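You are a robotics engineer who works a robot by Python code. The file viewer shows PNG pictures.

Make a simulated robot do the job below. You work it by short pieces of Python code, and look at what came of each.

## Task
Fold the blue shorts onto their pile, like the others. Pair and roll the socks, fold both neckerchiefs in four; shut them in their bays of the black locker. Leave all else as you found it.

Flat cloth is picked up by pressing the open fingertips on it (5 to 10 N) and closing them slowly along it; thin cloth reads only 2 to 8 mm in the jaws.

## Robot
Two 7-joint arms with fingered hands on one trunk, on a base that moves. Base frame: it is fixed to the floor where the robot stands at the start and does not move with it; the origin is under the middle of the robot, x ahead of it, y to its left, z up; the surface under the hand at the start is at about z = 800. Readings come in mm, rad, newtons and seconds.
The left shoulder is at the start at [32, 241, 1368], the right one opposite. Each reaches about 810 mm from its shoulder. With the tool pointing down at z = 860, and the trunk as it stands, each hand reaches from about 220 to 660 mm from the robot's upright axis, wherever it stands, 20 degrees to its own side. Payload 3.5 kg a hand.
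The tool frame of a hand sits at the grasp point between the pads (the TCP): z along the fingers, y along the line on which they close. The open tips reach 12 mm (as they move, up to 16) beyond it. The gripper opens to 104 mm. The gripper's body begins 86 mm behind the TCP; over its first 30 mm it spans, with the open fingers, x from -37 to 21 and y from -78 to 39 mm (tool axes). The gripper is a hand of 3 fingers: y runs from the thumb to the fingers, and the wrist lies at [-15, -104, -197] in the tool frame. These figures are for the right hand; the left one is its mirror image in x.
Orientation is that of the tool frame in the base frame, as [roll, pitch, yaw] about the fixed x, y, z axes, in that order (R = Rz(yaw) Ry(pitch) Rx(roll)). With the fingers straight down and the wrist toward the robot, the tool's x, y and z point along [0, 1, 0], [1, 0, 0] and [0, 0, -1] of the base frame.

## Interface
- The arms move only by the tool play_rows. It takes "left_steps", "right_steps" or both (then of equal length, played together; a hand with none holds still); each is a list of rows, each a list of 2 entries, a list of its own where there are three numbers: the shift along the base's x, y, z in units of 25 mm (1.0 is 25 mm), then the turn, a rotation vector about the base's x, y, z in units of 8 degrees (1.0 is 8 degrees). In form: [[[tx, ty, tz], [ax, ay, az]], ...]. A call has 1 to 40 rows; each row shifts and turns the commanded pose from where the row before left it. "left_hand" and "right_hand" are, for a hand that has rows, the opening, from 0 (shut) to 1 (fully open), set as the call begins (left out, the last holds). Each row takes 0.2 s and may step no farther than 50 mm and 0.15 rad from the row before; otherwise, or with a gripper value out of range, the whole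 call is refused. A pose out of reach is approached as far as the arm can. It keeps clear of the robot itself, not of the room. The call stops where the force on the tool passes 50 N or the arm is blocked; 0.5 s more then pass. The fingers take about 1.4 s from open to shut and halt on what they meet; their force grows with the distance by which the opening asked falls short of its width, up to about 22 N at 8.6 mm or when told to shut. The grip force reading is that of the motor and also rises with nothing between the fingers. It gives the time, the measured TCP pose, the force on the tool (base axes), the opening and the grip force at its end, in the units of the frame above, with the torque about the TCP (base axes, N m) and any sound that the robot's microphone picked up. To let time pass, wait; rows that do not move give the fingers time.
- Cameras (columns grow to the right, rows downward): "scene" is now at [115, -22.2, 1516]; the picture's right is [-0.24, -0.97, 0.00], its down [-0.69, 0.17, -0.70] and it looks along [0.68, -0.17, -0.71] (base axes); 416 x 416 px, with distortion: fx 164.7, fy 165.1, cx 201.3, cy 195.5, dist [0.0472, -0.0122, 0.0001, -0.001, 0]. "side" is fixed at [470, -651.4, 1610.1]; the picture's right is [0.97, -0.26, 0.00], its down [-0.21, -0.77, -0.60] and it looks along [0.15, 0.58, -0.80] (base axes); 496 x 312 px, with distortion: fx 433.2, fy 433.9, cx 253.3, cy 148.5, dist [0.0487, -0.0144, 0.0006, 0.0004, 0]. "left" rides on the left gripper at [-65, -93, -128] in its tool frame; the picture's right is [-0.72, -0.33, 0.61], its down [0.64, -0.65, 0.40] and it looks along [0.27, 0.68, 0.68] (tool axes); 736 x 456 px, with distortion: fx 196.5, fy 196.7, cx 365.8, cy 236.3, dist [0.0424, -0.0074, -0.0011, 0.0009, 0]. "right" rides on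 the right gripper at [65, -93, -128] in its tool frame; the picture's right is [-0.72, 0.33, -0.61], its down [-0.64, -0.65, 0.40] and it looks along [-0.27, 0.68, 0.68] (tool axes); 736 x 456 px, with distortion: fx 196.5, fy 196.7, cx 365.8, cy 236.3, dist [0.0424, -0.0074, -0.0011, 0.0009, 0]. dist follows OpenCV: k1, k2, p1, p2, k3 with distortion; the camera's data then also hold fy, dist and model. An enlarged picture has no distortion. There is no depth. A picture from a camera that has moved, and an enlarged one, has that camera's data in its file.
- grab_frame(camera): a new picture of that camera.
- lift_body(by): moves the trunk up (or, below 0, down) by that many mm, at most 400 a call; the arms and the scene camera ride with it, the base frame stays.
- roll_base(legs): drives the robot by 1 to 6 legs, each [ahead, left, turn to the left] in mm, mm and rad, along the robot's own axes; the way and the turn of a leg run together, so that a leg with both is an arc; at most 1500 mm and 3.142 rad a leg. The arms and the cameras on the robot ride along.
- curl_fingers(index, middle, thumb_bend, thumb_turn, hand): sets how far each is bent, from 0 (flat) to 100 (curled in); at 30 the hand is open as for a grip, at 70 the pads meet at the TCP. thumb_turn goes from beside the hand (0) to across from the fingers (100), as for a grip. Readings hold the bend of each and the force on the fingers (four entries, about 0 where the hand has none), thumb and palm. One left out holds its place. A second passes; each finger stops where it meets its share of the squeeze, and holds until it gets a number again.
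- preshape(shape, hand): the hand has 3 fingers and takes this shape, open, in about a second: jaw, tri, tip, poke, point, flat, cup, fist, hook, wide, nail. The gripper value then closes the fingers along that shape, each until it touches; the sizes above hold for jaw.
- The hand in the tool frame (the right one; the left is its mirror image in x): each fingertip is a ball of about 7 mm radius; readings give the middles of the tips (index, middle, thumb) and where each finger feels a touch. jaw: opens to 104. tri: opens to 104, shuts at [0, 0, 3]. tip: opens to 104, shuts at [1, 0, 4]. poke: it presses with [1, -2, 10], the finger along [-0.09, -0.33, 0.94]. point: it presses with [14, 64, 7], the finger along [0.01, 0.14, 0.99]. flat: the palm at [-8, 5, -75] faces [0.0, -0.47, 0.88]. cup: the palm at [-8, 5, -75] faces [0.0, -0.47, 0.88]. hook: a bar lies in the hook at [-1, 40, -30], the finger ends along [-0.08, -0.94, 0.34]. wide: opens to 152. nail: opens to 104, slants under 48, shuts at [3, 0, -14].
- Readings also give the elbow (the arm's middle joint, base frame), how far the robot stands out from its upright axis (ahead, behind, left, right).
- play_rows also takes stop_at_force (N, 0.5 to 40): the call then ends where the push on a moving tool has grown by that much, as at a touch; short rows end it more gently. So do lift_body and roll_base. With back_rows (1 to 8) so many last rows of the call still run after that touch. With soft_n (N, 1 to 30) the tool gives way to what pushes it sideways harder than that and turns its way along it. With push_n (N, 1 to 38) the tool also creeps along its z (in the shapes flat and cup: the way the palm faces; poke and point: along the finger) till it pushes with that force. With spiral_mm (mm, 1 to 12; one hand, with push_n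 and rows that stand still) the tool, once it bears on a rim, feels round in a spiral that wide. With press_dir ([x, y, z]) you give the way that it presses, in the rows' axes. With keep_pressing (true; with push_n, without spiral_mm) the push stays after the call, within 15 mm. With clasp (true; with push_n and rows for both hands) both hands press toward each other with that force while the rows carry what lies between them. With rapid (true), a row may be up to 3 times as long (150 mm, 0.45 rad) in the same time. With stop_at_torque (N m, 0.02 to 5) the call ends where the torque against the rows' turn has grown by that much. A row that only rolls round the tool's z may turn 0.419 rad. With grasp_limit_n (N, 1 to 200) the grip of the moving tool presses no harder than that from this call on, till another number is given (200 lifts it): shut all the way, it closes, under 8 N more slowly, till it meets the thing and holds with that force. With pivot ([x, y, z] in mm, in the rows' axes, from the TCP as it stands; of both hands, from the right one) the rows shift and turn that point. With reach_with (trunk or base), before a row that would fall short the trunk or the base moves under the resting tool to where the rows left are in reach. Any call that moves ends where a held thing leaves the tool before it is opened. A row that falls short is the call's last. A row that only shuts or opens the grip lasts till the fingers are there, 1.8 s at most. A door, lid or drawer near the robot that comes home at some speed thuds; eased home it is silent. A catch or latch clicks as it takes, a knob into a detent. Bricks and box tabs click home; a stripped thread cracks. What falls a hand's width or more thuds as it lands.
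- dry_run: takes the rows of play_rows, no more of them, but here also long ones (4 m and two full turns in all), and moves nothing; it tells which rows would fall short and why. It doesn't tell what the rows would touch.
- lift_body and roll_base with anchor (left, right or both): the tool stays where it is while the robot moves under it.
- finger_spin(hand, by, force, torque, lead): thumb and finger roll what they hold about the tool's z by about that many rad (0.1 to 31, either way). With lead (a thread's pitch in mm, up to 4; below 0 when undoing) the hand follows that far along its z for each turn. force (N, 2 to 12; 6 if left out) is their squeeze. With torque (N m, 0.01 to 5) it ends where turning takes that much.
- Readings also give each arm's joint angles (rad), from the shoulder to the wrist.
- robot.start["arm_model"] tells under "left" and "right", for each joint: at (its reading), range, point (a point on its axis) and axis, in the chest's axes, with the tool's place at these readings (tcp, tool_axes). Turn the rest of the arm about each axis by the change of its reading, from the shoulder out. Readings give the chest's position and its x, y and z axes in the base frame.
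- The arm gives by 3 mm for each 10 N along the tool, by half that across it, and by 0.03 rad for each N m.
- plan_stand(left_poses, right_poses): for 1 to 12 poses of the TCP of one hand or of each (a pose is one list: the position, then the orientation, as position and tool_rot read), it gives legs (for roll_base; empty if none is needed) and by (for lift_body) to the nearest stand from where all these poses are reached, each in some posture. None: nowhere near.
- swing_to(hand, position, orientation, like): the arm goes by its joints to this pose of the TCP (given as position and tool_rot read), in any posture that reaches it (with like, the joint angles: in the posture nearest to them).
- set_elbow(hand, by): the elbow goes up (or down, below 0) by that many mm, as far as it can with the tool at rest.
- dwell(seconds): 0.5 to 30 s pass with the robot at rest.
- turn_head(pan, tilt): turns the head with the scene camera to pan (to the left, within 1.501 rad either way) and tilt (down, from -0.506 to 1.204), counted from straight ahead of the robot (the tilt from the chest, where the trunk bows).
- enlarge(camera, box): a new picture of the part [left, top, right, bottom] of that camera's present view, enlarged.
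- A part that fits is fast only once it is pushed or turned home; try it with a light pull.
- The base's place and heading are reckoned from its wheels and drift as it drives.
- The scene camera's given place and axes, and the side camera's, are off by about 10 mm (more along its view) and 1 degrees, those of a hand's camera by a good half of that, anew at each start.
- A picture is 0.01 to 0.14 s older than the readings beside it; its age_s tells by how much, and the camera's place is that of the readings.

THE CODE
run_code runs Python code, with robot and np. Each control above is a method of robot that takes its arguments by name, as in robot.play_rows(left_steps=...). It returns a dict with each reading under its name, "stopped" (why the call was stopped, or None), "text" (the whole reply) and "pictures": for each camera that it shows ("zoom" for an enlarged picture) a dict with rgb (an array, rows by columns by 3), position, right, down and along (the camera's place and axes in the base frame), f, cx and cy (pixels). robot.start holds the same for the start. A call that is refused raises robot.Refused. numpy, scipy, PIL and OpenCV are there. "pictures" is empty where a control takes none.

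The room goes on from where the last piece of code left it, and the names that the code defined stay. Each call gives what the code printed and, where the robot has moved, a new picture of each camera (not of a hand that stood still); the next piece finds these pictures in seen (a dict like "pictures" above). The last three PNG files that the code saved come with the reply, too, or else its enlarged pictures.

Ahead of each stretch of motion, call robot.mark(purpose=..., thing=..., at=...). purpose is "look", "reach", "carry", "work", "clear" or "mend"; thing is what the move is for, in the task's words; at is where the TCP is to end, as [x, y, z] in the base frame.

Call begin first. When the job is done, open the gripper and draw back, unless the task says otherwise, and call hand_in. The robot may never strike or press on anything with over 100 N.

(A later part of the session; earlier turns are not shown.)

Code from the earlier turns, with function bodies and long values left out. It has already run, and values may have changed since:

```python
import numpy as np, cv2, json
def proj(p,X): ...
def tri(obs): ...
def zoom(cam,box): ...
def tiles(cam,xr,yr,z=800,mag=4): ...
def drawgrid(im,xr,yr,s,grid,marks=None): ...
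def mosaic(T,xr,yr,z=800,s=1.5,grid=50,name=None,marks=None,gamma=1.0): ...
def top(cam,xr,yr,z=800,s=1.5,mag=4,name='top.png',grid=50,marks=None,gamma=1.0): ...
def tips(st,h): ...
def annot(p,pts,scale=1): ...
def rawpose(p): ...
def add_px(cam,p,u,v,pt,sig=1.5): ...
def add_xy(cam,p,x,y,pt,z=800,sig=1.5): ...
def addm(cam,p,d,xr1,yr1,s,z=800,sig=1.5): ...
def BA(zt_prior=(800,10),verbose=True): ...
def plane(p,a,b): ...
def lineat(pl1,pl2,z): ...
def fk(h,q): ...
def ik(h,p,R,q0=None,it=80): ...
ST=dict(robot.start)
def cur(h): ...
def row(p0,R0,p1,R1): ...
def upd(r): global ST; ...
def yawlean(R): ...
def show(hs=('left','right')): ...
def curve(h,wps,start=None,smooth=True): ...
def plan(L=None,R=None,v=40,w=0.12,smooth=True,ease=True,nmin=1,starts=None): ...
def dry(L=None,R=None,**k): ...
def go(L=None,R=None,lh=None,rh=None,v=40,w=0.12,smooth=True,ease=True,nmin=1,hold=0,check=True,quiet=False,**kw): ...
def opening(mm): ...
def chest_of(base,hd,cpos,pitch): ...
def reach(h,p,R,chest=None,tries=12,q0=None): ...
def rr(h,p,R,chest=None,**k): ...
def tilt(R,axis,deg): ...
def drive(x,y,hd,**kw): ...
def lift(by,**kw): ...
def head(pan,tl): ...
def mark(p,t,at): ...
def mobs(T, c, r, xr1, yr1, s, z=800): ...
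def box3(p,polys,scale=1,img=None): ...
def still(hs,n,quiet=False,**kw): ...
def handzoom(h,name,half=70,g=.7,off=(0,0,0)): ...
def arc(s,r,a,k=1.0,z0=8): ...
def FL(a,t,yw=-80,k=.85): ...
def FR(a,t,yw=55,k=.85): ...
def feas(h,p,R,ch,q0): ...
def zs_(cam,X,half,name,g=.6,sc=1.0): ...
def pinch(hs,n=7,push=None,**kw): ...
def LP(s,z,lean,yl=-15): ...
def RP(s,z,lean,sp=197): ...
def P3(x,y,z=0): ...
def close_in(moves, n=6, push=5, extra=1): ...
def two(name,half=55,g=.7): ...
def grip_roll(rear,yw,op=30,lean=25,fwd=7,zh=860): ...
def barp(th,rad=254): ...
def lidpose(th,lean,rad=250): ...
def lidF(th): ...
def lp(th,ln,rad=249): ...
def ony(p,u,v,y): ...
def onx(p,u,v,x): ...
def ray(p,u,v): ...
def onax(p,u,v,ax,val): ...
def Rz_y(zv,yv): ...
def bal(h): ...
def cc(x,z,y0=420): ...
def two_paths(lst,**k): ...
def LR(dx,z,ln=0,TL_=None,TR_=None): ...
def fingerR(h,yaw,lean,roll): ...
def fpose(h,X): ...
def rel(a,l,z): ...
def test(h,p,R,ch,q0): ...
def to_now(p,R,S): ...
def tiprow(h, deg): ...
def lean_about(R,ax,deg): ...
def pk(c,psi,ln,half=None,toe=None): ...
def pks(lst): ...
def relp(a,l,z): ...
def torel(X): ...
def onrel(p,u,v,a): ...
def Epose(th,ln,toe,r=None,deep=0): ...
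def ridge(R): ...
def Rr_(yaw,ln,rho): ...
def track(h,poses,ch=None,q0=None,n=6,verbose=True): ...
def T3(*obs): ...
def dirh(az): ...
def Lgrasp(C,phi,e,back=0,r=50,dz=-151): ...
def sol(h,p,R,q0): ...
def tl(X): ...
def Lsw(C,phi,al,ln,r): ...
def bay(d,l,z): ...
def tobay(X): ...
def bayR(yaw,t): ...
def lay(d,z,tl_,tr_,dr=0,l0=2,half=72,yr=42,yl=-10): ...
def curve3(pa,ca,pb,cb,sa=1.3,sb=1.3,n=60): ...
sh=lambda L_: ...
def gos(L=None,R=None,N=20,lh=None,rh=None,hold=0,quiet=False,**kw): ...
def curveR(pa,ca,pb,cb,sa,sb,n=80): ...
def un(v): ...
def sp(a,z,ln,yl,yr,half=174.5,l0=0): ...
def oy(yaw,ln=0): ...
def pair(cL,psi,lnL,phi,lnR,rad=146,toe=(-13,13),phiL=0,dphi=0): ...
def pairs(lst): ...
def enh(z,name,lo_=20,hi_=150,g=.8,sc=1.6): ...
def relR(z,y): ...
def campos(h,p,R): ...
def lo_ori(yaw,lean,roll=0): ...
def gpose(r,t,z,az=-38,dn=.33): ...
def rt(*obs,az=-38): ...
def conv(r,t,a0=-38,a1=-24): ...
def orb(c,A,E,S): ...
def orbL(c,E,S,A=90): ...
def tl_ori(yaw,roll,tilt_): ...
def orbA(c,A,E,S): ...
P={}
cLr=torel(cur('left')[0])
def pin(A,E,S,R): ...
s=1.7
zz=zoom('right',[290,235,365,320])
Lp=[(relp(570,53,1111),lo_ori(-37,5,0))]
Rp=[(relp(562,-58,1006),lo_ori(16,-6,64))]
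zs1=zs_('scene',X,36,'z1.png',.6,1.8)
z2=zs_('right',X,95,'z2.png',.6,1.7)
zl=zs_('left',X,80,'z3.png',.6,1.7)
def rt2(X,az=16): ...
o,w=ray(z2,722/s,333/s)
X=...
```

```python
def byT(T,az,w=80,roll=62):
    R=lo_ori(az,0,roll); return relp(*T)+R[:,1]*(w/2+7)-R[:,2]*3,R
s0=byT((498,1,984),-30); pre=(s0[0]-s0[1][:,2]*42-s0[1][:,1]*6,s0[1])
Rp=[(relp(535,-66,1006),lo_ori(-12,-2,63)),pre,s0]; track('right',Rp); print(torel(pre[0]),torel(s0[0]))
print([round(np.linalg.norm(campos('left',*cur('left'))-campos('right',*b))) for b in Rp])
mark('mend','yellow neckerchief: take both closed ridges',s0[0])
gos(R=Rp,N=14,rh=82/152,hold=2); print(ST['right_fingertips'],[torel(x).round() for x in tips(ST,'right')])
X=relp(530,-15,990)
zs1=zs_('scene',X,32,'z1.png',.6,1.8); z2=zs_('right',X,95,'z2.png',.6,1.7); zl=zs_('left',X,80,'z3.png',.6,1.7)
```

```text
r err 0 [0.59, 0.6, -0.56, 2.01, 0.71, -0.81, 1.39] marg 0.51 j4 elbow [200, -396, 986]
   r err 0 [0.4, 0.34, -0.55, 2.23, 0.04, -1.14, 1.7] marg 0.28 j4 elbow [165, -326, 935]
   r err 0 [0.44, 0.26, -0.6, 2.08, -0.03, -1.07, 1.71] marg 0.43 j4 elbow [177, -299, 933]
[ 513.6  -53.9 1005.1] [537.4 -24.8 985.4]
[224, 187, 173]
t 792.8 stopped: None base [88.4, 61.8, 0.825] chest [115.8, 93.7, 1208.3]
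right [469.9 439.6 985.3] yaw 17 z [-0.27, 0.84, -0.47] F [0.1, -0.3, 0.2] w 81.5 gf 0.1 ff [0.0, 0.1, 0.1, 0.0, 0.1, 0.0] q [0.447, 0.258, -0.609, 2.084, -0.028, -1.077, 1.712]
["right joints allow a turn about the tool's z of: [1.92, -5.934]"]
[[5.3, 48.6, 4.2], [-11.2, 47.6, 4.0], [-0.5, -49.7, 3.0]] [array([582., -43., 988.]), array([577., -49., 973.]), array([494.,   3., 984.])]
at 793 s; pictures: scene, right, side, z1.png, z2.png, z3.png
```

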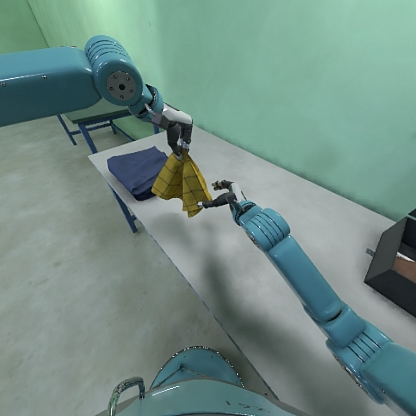

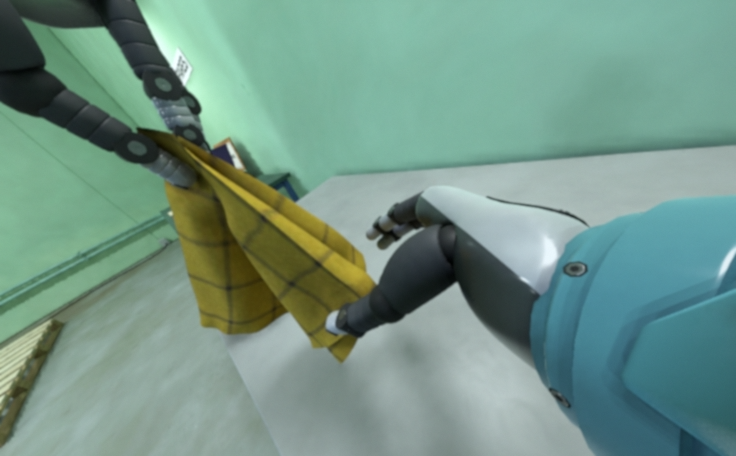

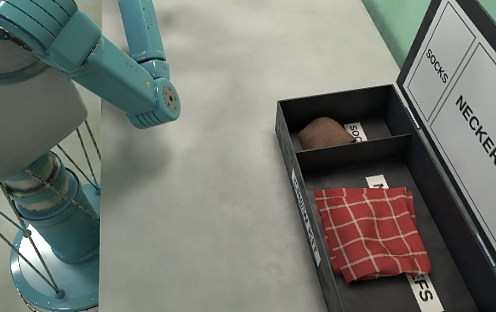

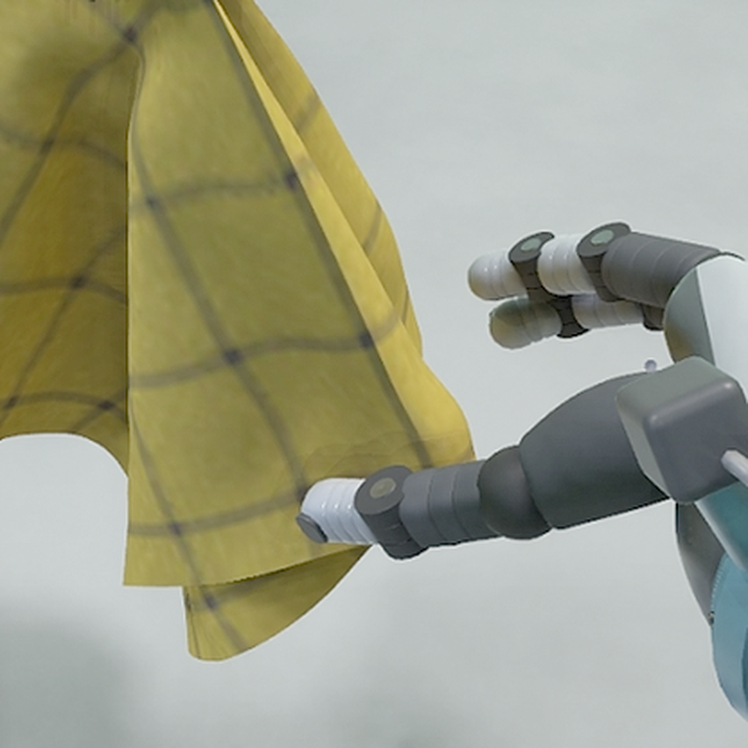

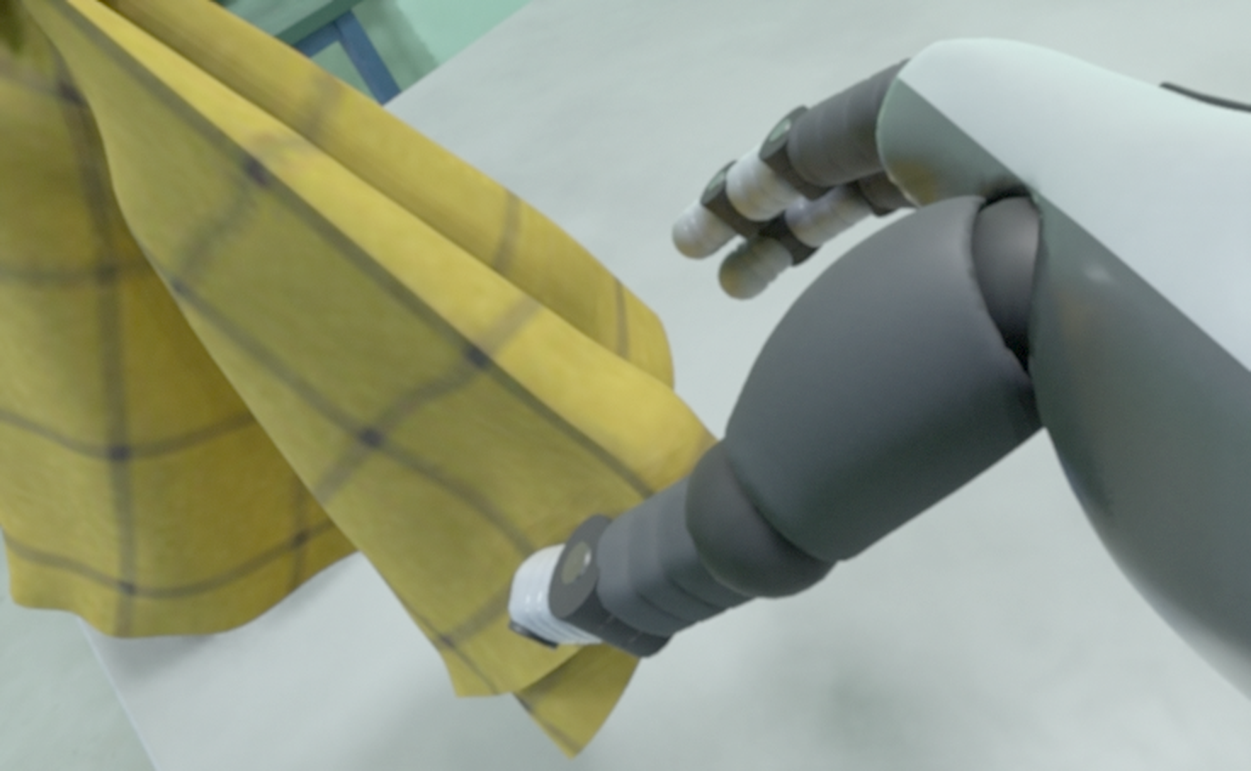

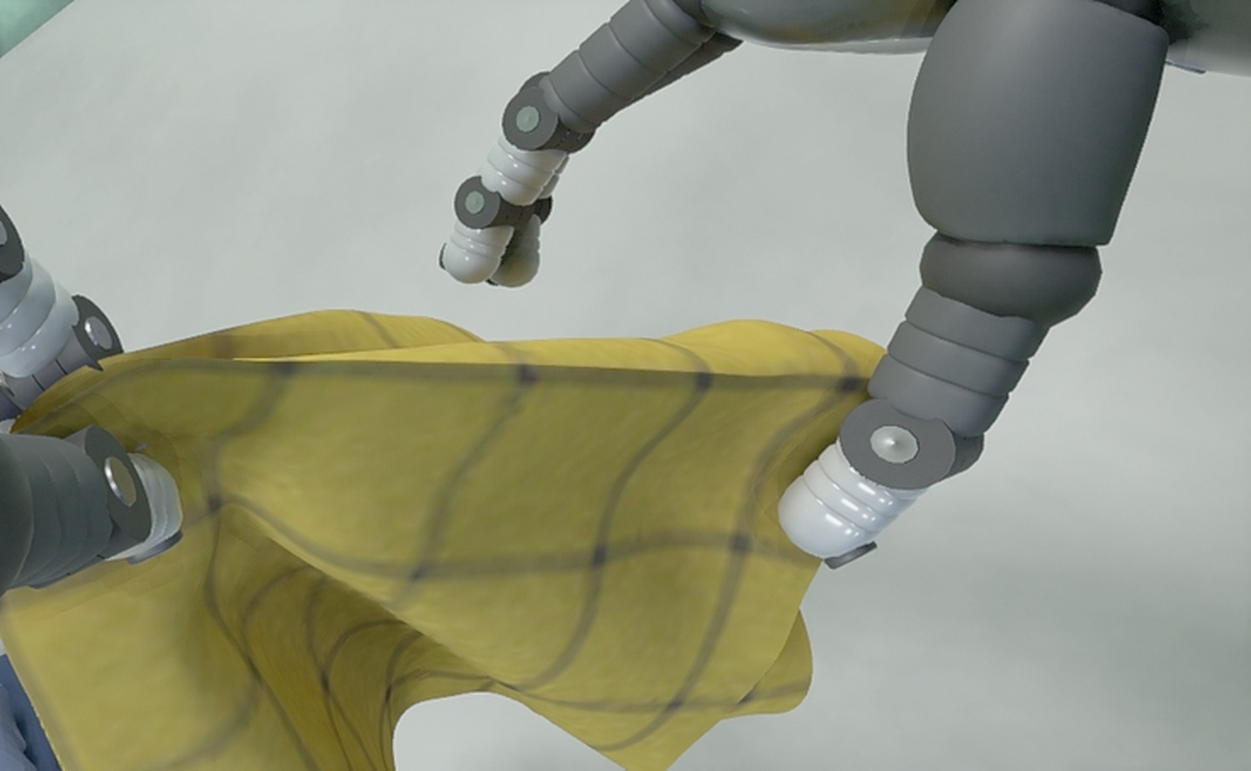

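```python
s1=byT((514,-10,987),-25,82); s2=byT((533,-19,989),-10,82); s3=byT((545,-20,989),12,82)
Rp=[s1,s2,s3]; track('right',Rp)
mark('mend','yellow neckerchief: take both closed ridges',s3[0])
gos(R=Rp,N=14,hold=3); print([torel(x).round() for x in tips(ST,'right')])
X=relp(570,-20,990)
zs1=zs_('scene',X,32,'z1.png',.6,1.8); z2=zs_('right',X,85,'z2.png',.6,1.7); zl=zs_('left',X,70,'z3.png',.6,1.7)
```

```text
r err 0 [0.52, 0.33, -0.59, 2.0, 0.16, -0.98, 1.64] marg 0.51 j4 elbow [197, -322, 947]
   r err 0 [0.73, 0.48, -0.68, 1.78, 0.67, -0.75, 1.36] marg 0.73 j4 elbow [238, -361, 991]
   r err 0 [0.99, 0.46, -0.83, 1.37, 1.55, -0.73, 0.53] marg 0.86 j2 elbow [288, -352, 1038]
t 796.3 stopped: None base [88.4, 61.8, 0.825] chest [115.7, 94.2, 1209.2]
right [499.6 490.4 992.5] yaw 59 z [-0.76, 0.45, -0.47] F [-0.3, -0.3, 0.7] w 81.5 gf 0.0 ff [0.1, 0.1, 0.0, 0.0, 0.0, 0.0] q [0.977, 0.445, -0.808, 1.372, 1.527, -0.737, 0.539]
["right joints allow a turn about the tool's z of: [1.745, -1.047]"]
[array([640.,   5., 995.]), array([641.,  -3., 981.]), array([545., -19., 991.])]
at 796 s; pictures: scene, right, side, z1.png, z2.png, z3.png
```

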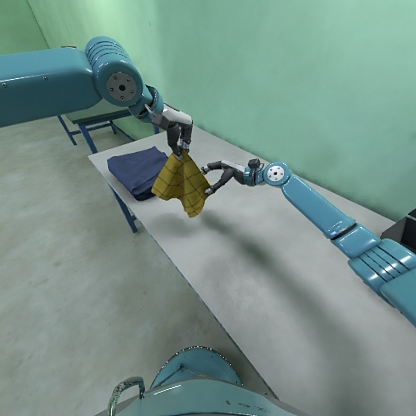

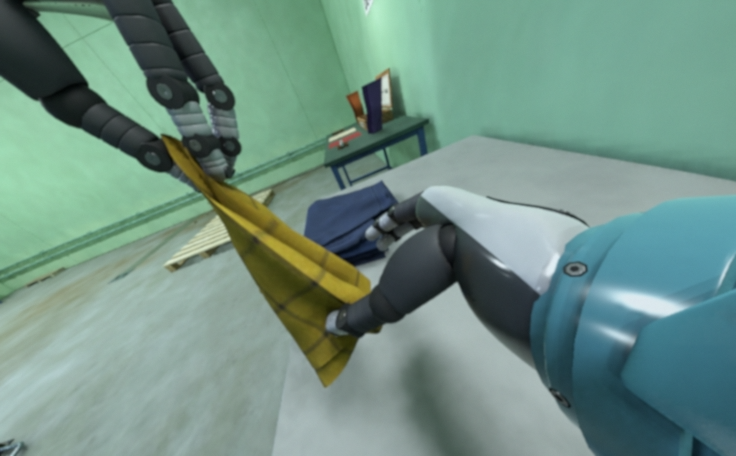

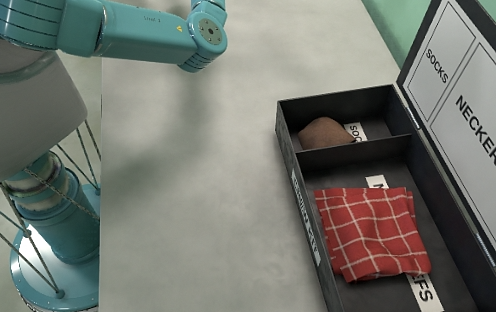

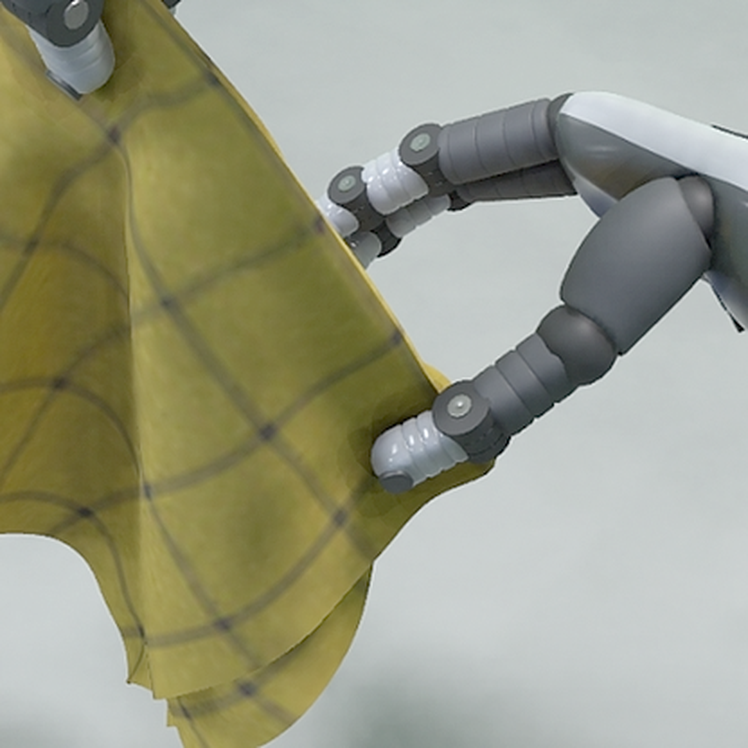

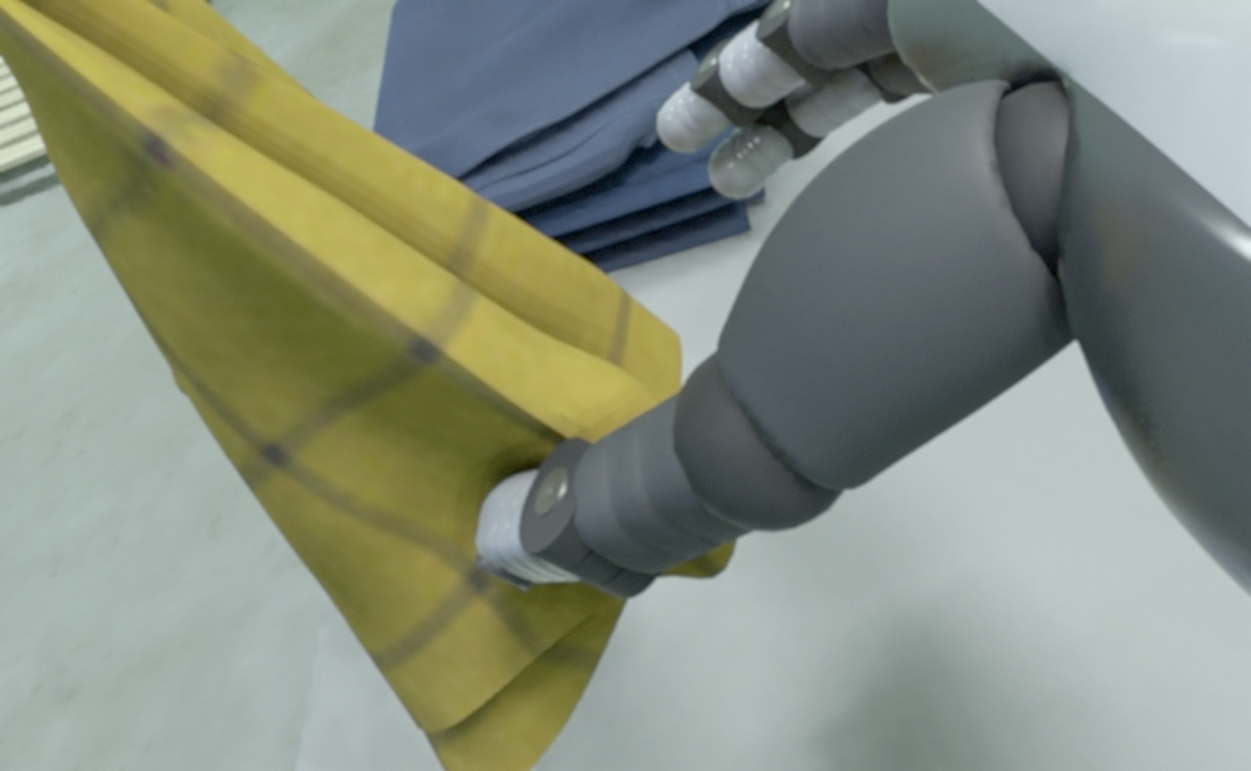

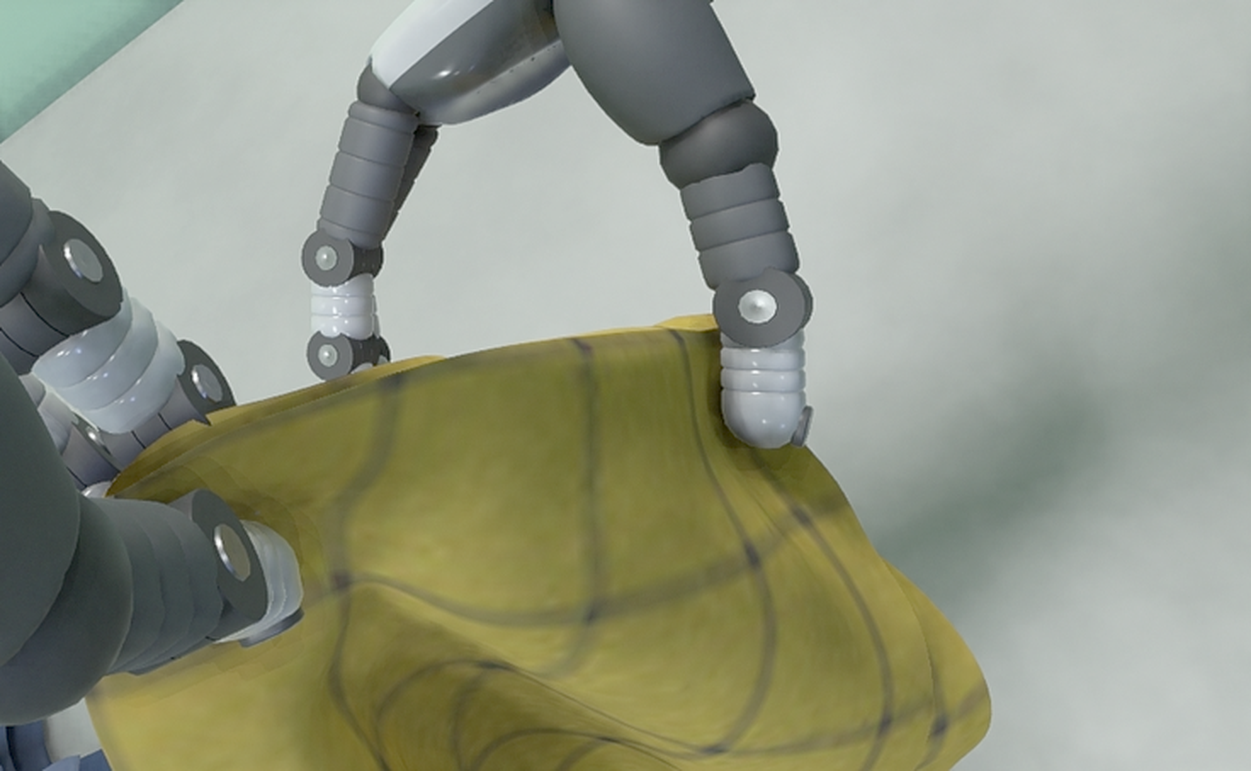

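```python
pR,RR_=cur('right'); cLw=cur('left')[0]
def tool(X): return (RR_.T@(X-pR)).round()
o,w=ray(z2,628/s,293/s)
for t in range(150,230,8):
    X=o+w*t; print(t,torel(X).round(),'tool',tool(X),np.linalg.norm(X-cLw).round(),(np.array(proj(zs1,X)[0])*1.8).round())
o,w=ray(z2,482/s,200/s)
for t in range(150,200,8):
    X=o+w*t; print('n3',t,torel(X).round(),'tool',tool(X),np.linalg.norm(X-cLw).round(),(np.array(proj(zl,X)[0])*s).round())
for n,obs in (('mid3',[(zl,680/s,337/s),(z2,424/s,351/s)]),('out1_4',[(zl,802/s,517/s),(z2,478/s,580/s)]),('out1_3',[(zl,752/s,556/s),(z2,274/s,455/s)])):
    X,e=tri(obs); print(n,torel(X).round(),tool(X),e)
```

```text
150 [ 576.  -26. 1010.] tool [ 11. -20. -18.] 127.0 [398. 303.]
158 [ 580.  -21. 1005.] tool [  8. -16. -12.] 128.0 [379. 309.]
166 [ 583.  -16. 1000.] tool [  5. -11.  -6.] 130.0 [361. 316.]
174 [587. -11. 995.] tool [ 2. -7.  0.] 132.0 [343. 323.]
182 [590.  -7. 989.] tool [-0. -2.  6.] 135.0 [326. 329.]
190 [594.  -2. 984.] tool [-3.  2. 12.] 139.0 [309. 335.]
198 [597.   3. 979.] tool [-6.  6. 18.] 142.0 [292. 341.]
206 [601.   8. 973.] tool [-9. 11. 24.] 146.0 [276. 347.]
214 [604.  13. 968.] tool [-11.  15.  31.] 151.0 [260. 353.]
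222 [608.  18. 963.] tool [-14.  20.  37.] 155.0 [244. 359.]
n3 150 [ 574.   -7. 1031.] tool [ 38. -19. -10.] 99.0 [532. 359.]
n3 158 [ 577.   -1. 1026.] tool [ 36. -14.  -4.] 99.0 [516. 391.]
n3 166 [ 580.    5. 1022.] tool [ 35. -10.   3.] 100.0 [501. 421.]
n3 174 [ 584.   11. 1018.] tool [34. -5.  9.] 101.0 [486. 451.]
n3 182 [ 587.   17. 1014.] tool [32. -1. 16.] 103.0 [471. 479.]
n3 190 [ 591.   23. 1009.] tool [31.  4. 22.] 106.0 [457. 507.]
n3 198 [ 594.   29. 1005.] tool [30.  8. 29.] 109.0 [444. 534.]
mid3 [ 548.  -17. 1028.] [ 33. -46. -13.] [0.2, 0.2]
out1_4 [536.  -3. 975.] [ -6. -55.  26.] [0.1, 0.1]
out1_3 [ 530.   16. 1011.] [ 35. -57.  27.] [0.1, 0.1]
at 796 s; pictures: none, as the robot has not moved
```

```python
z2a=z2
s4=byT((545,-20,989),32,82); track('right',[s4,byT((545,-20,989),48,82)])
gos(R=[s4],N=7,hold=3); print([torel(x).round() for x in tips(ST,'right')])
X=relp(580,-10,990)
zs1=zs_('scene',X,32,'z1.png',.6,1.8); z2=zs_('right',X,85,'z2.png',.6,1.7); zl=zs_('left',X,70,'z3.png',.6,1.7)
```

```text
r err 0 [1.14, 0.24, -0.75, 0.87, 1.84, -1.13, -0.02] marg 0.64 j2 elbow [327, -289, 1068]
   r err 17 [1.46, -0.08, -0.76, 0.06, 1.93, -1.51, -0.53] marg 0.03 j4 elbow [352, -232, 1117]
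t 798.4 stopped: None base [88.4, 61.8, 0.825] chest [115.7, 94.2, 1209.2]
right [485.5 493.8 987.7] yaw 79 z [-0.87, 0.16, -0.47] F [-0.1, 0.1, -0.3] w 81.5 gf 0.1 ff [0.0, 0.1, 0.1, 0.0, 0.0, 0.0] q [1.134, 0.229, -0.735, 0.866, 1.829, -1.138, -0.026]
["right joints allow a turn about the tool's z of: [1.396, -0.349]"]
[array([625.,  33., 991.]), array([628.,  25., 976.]), array([543., -23., 986.])]
at 798 s; pictures: scene, right, side, z1.png, z2.png, z3.png
```

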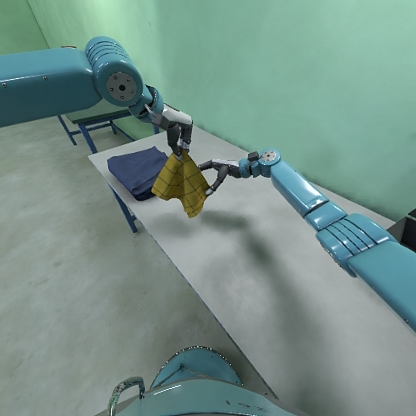

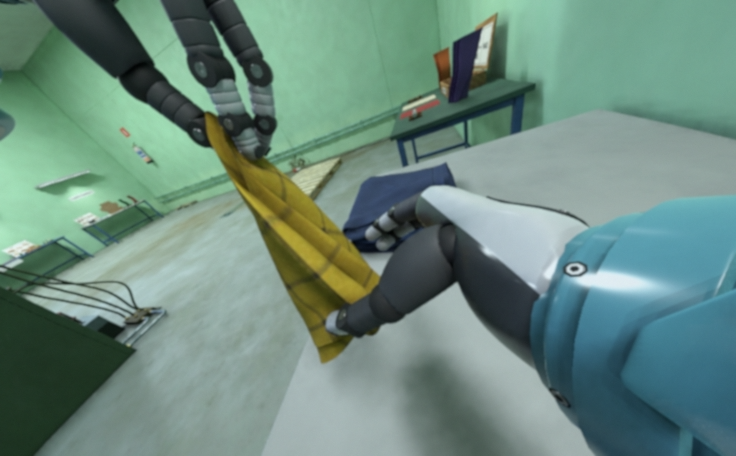

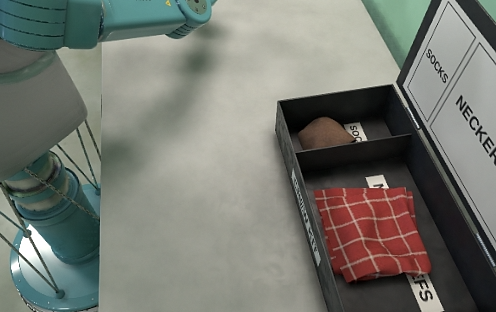

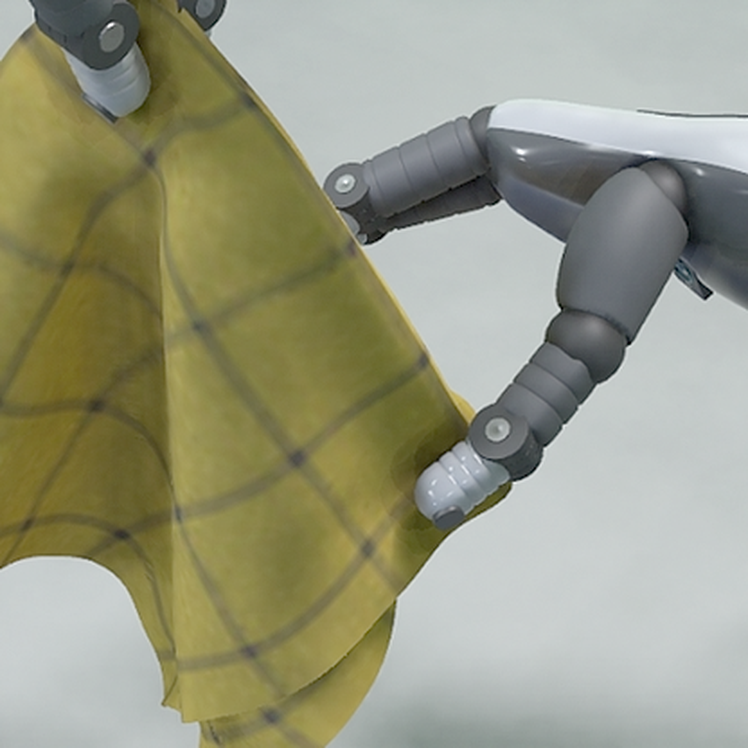

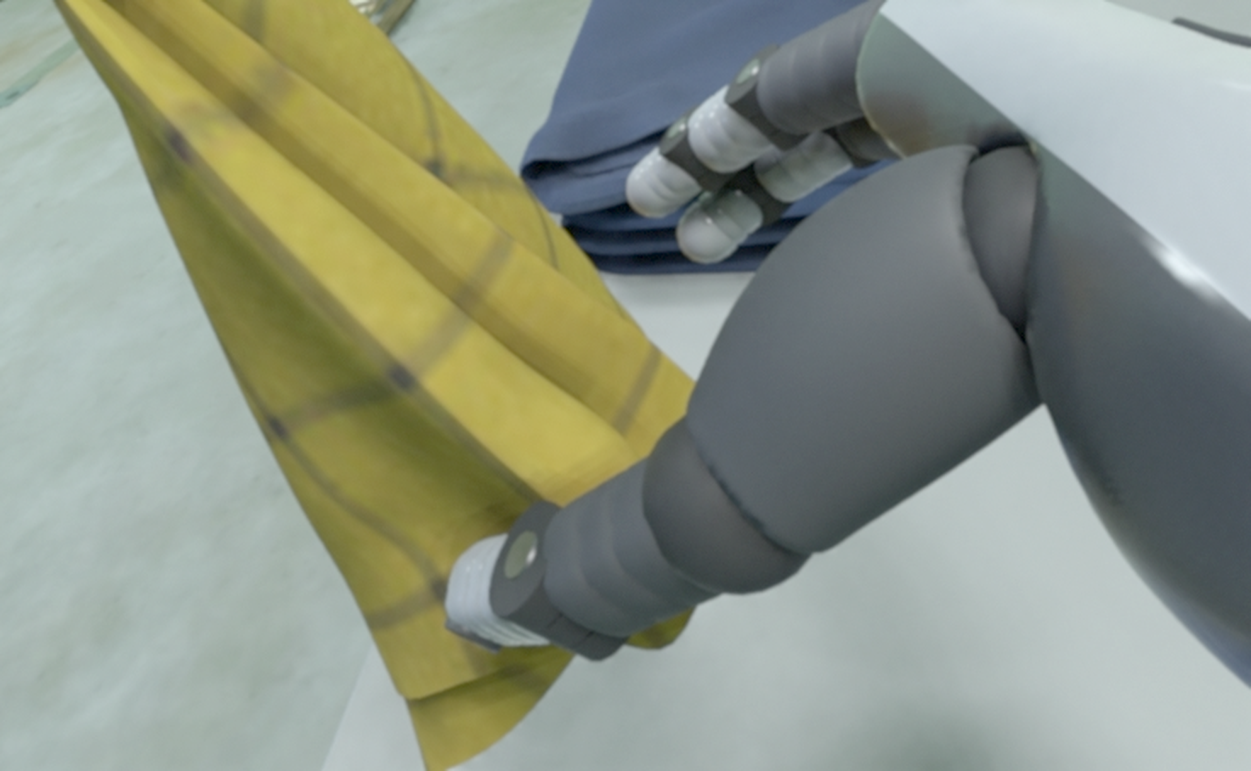

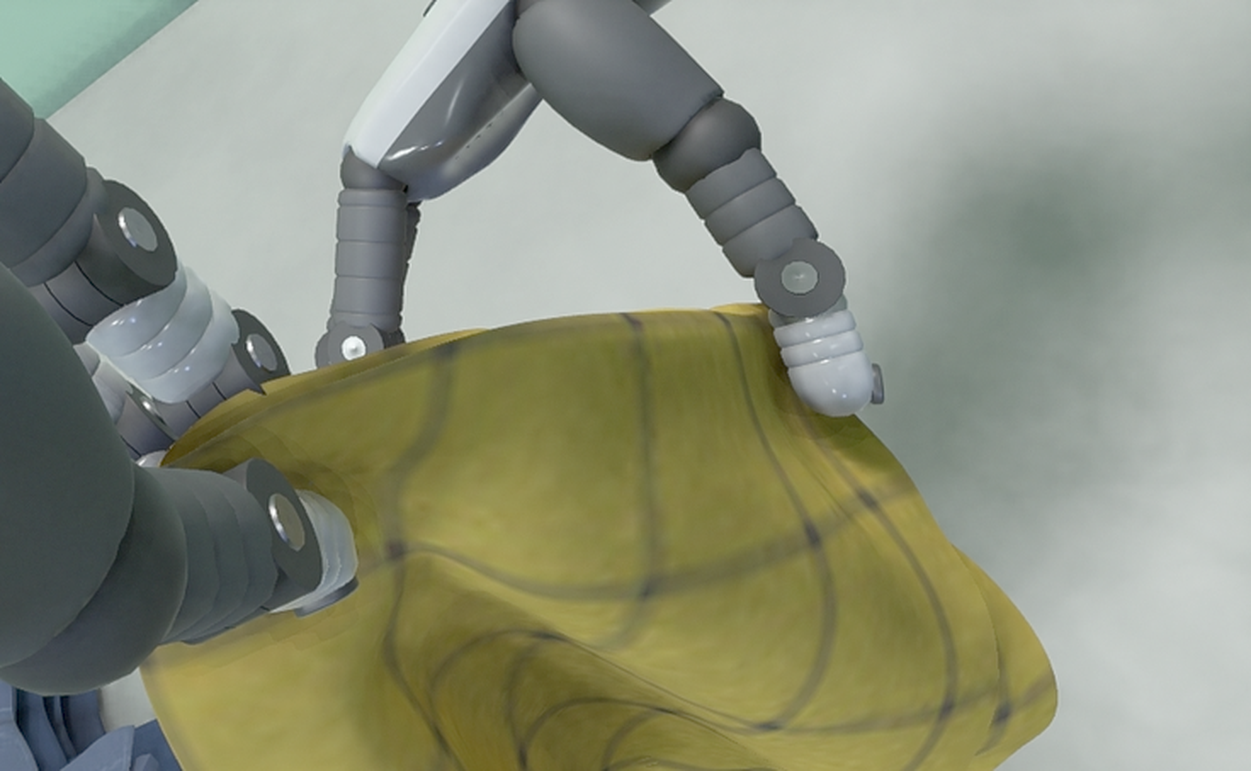

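```python
pR,RR_=cur('right')
for n,obs in (('far4',[(z2a,628/s,293/s),(z2,660/s,350/s)]),('far3',[(z2a,482/s,200/s),(z2,510/s,236/s)]),('far2',[(z2a,243/s,62/s),(z2,282/s,66/s)]),('mid3',[(z2a,424/s,351/s),(z2,402/s,377/s)]),('mid3 L',[(zl,722/s,315/s),(z2,402/s,377/s)]),('out1_4',[(zl,868/s,498/s),(z2,438/s,588/s)])):
    X,e=tri(obs); print(n,torel(X).round(),tool(X),e,np.linalg.norm(X-cLw).round())
```

```text
far4 [591.  -6. 989.] [-3. -1. -8.] [0.2, 0.2] 136.0
far3 [ 578.    1. 1025.] [ 35.  -8. -14.] [0.3, 0.3] 99.0
far2 [ 564.   13. 1065.] [ 79. -13. -16.] [0.1, 0.1] 60.0
mid3 [ 550.  -10. 1022.] [ 35. -37.  -7.] [0.2, 0.2] 109.0
mid3 L [ 550.  -16. 1027.] [ 37. -40. -14.] [0.1, 0.1] 109.0
out1_4 [534.  -1. 974.] [  0. -47.  29.] [0.2, 0.2] 150.0
at 798 s; pictures: none, as the robot has not moved
```

```python
R5=lo_ori(40,0,62); s5=byT((545,-20,989),40,82); s6=(s5[0]-R5[:,1]*14,R5)
track('right',[s5,s6])
gos(R=[s5],N=4,quiet=True)
gos(R=[s6],N=4,hold=3,rh=26/152); print(ST['right_fingertips'],ST['right_bend'])
X=cur('right')[0]
zs1=zs_('scene',X,26,'z1.png',.6,1.8); z2=zs_('right',X,65,'z2.png',.6,1.7); zl=zs_('left',X,60,'z3.png',.6,1.7)
```

```text
r err 0 [1.27, 0.1, -0.73, 0.53, 1.88, -1.32, -0.24] marg 0.49 j4 elbow [346, -249, 1101]
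   r err 0 [1.2, 0.17, -0.73, 0.7, 1.87, -1.3, -0.16] marg 0.58 j2 elbow [337, -271, 1083]
t 801.6 stopped: None base [88.4, 61.8, 0.825] chest [115.7, 94.2, 1209.2]
right [478.7 482.2 990.3] yaw 87 z [-0.88, 0.04, -0.47] F [0.4, 0.6, -0.4] w 15.8 gf 3.6 ff [0.0, 0.0, 0.0, 0.1, 0.1, 0.0] q [1.201, 0.173, -0.731, 0.707, 1.859, -1.295, -0.152]
["right joints allow a turn about the tool's z of: [1.396, -0.175]"]
[[6.2, 8.1, 2.5], [-10.2, 11.9, 2.0], [0.6, -9.9, 0.2]] [71.0, 68.0, 64.0, 100.0]
at 803 s; pictures: scene, right, side, z1.png, z2.png, z3.png
```

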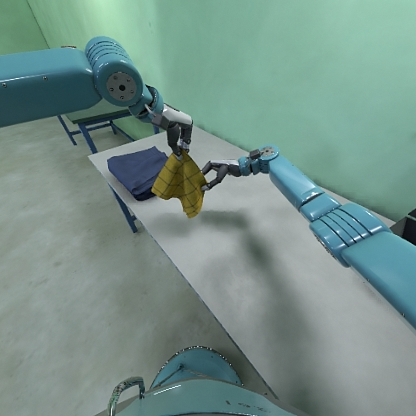

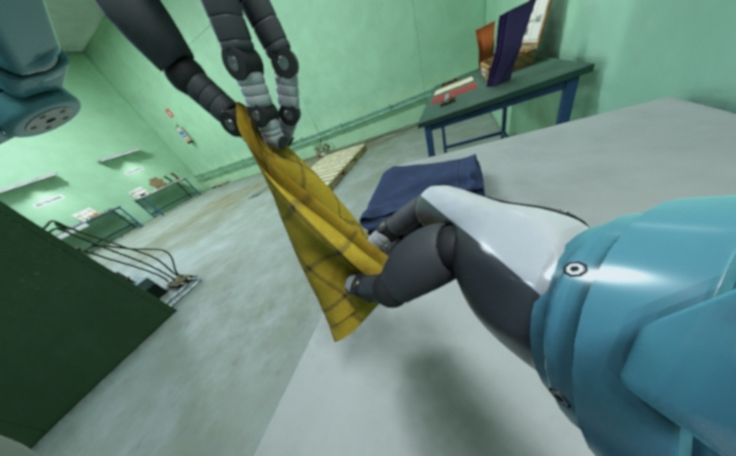

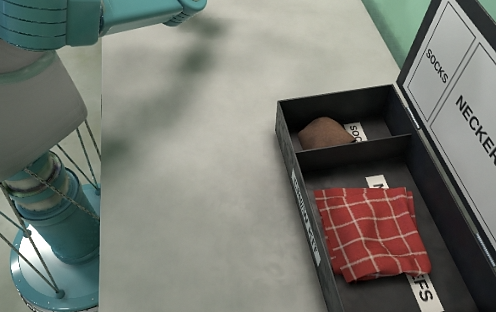

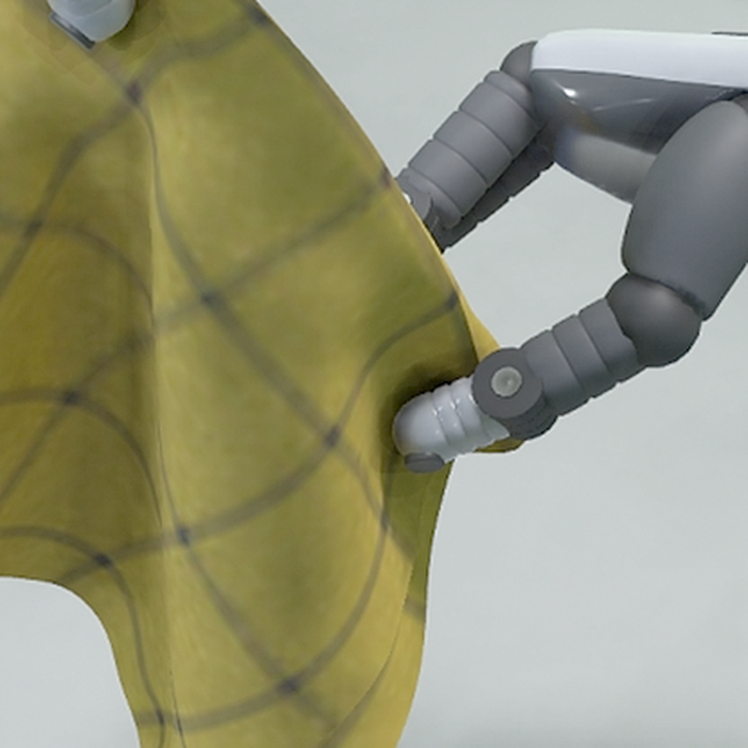

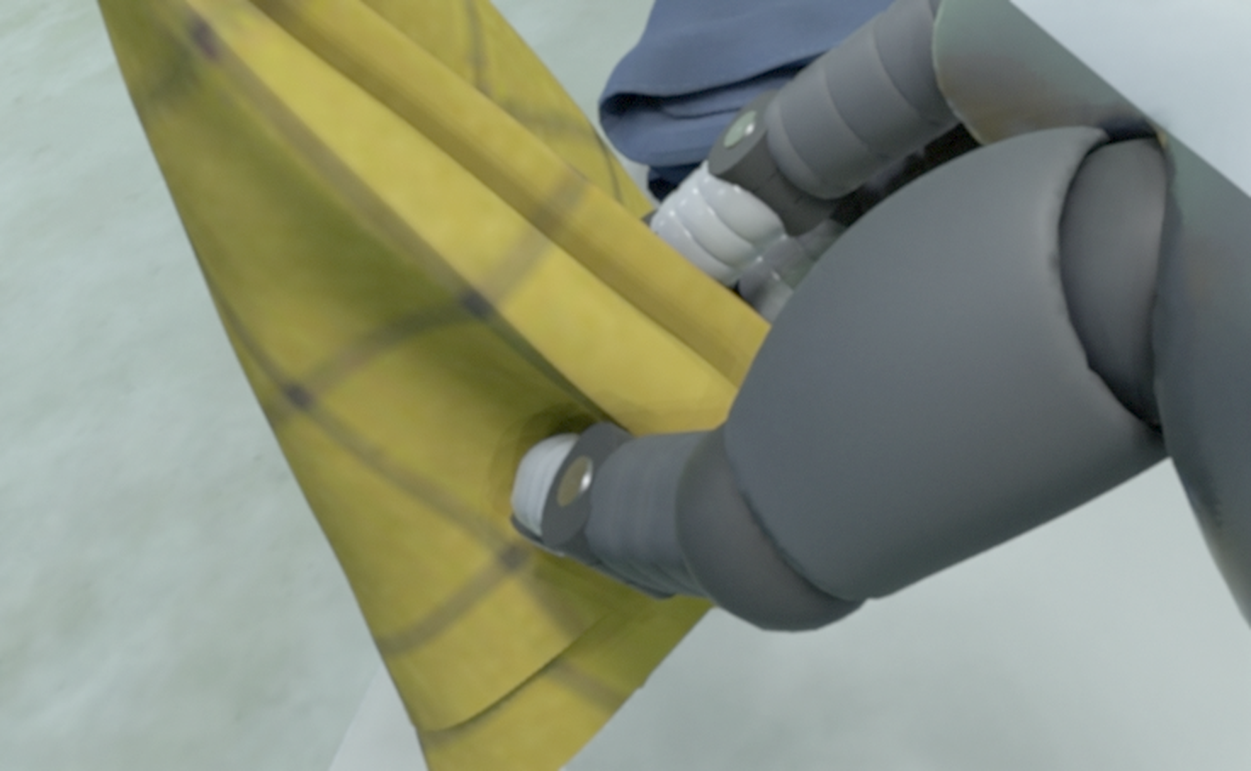

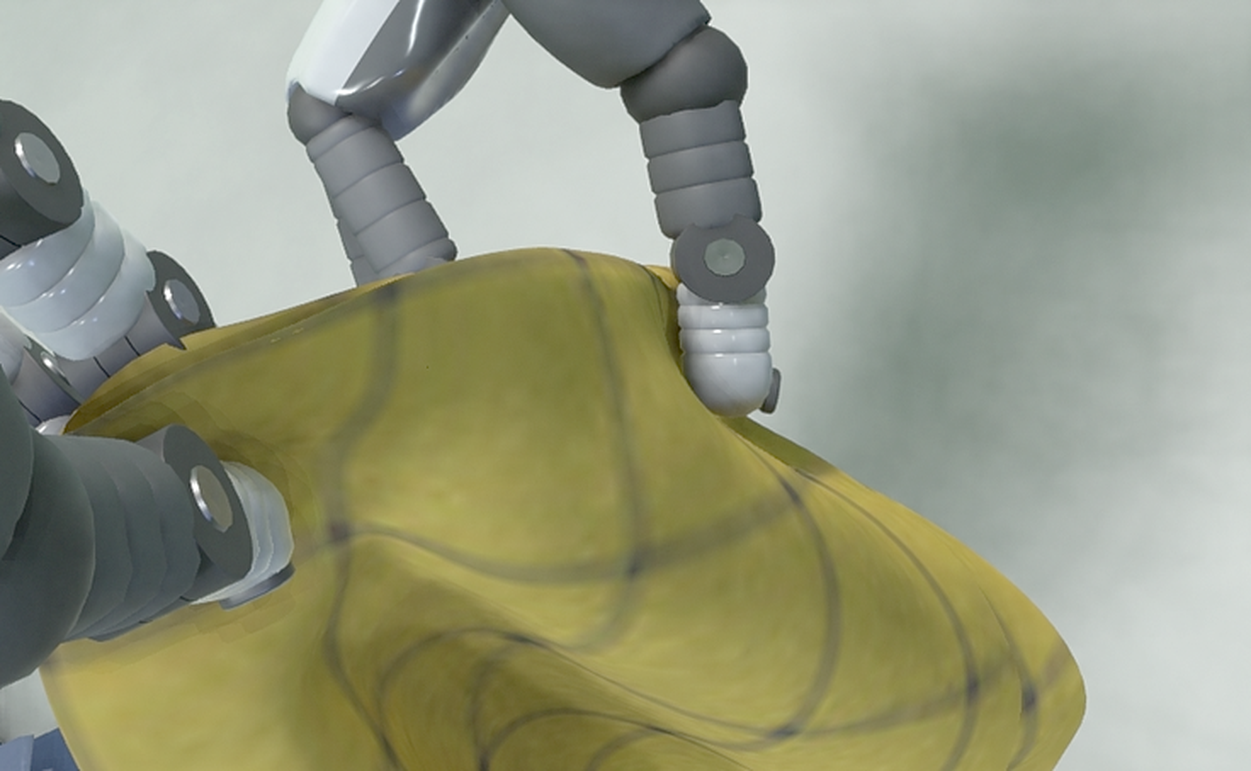

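```python
still(['right'],8,right_hand=0); print(ST['right_fingertips'],ST['right_bend'])
X=cur('right')[0]
zs1=zs_('scene',X,26,'z1.png',.6,1.8); z2=zs_('right',X,65,'z2.png',.6,1.7); print(np.linalg.norm(X-cur('left')[0]))
```

```text
t 805.0 stopped: None base [88.4, 61.8, 0.825] chest [115.7, 94.2, 1209.2]
right [478.7 482.2 990.3] yaw 87 z [-0.88, 0.04, -0.47] F [0.4, 0.0, 0.1] w 0.3 gf 21.9 ff [0.0, 0.0, 0.0, 0.0, 0.1, 0.0] q [1.201, 0.173, -0.731, 0.707, 1.859, -1.295, -0.152]
["right joints allow a turn about the tool's z of: [1.396, -0.175]"]
[[6.7, 5.5, 4.8], [-12.1, 4.5, 3.7], [-1.3, -6.6, 1.6]] [70.0, 71.0, 69.0, 100.0]
130.80542802192892
at 806 s; pictures: scene, right, side, z1.png, z2.png
```

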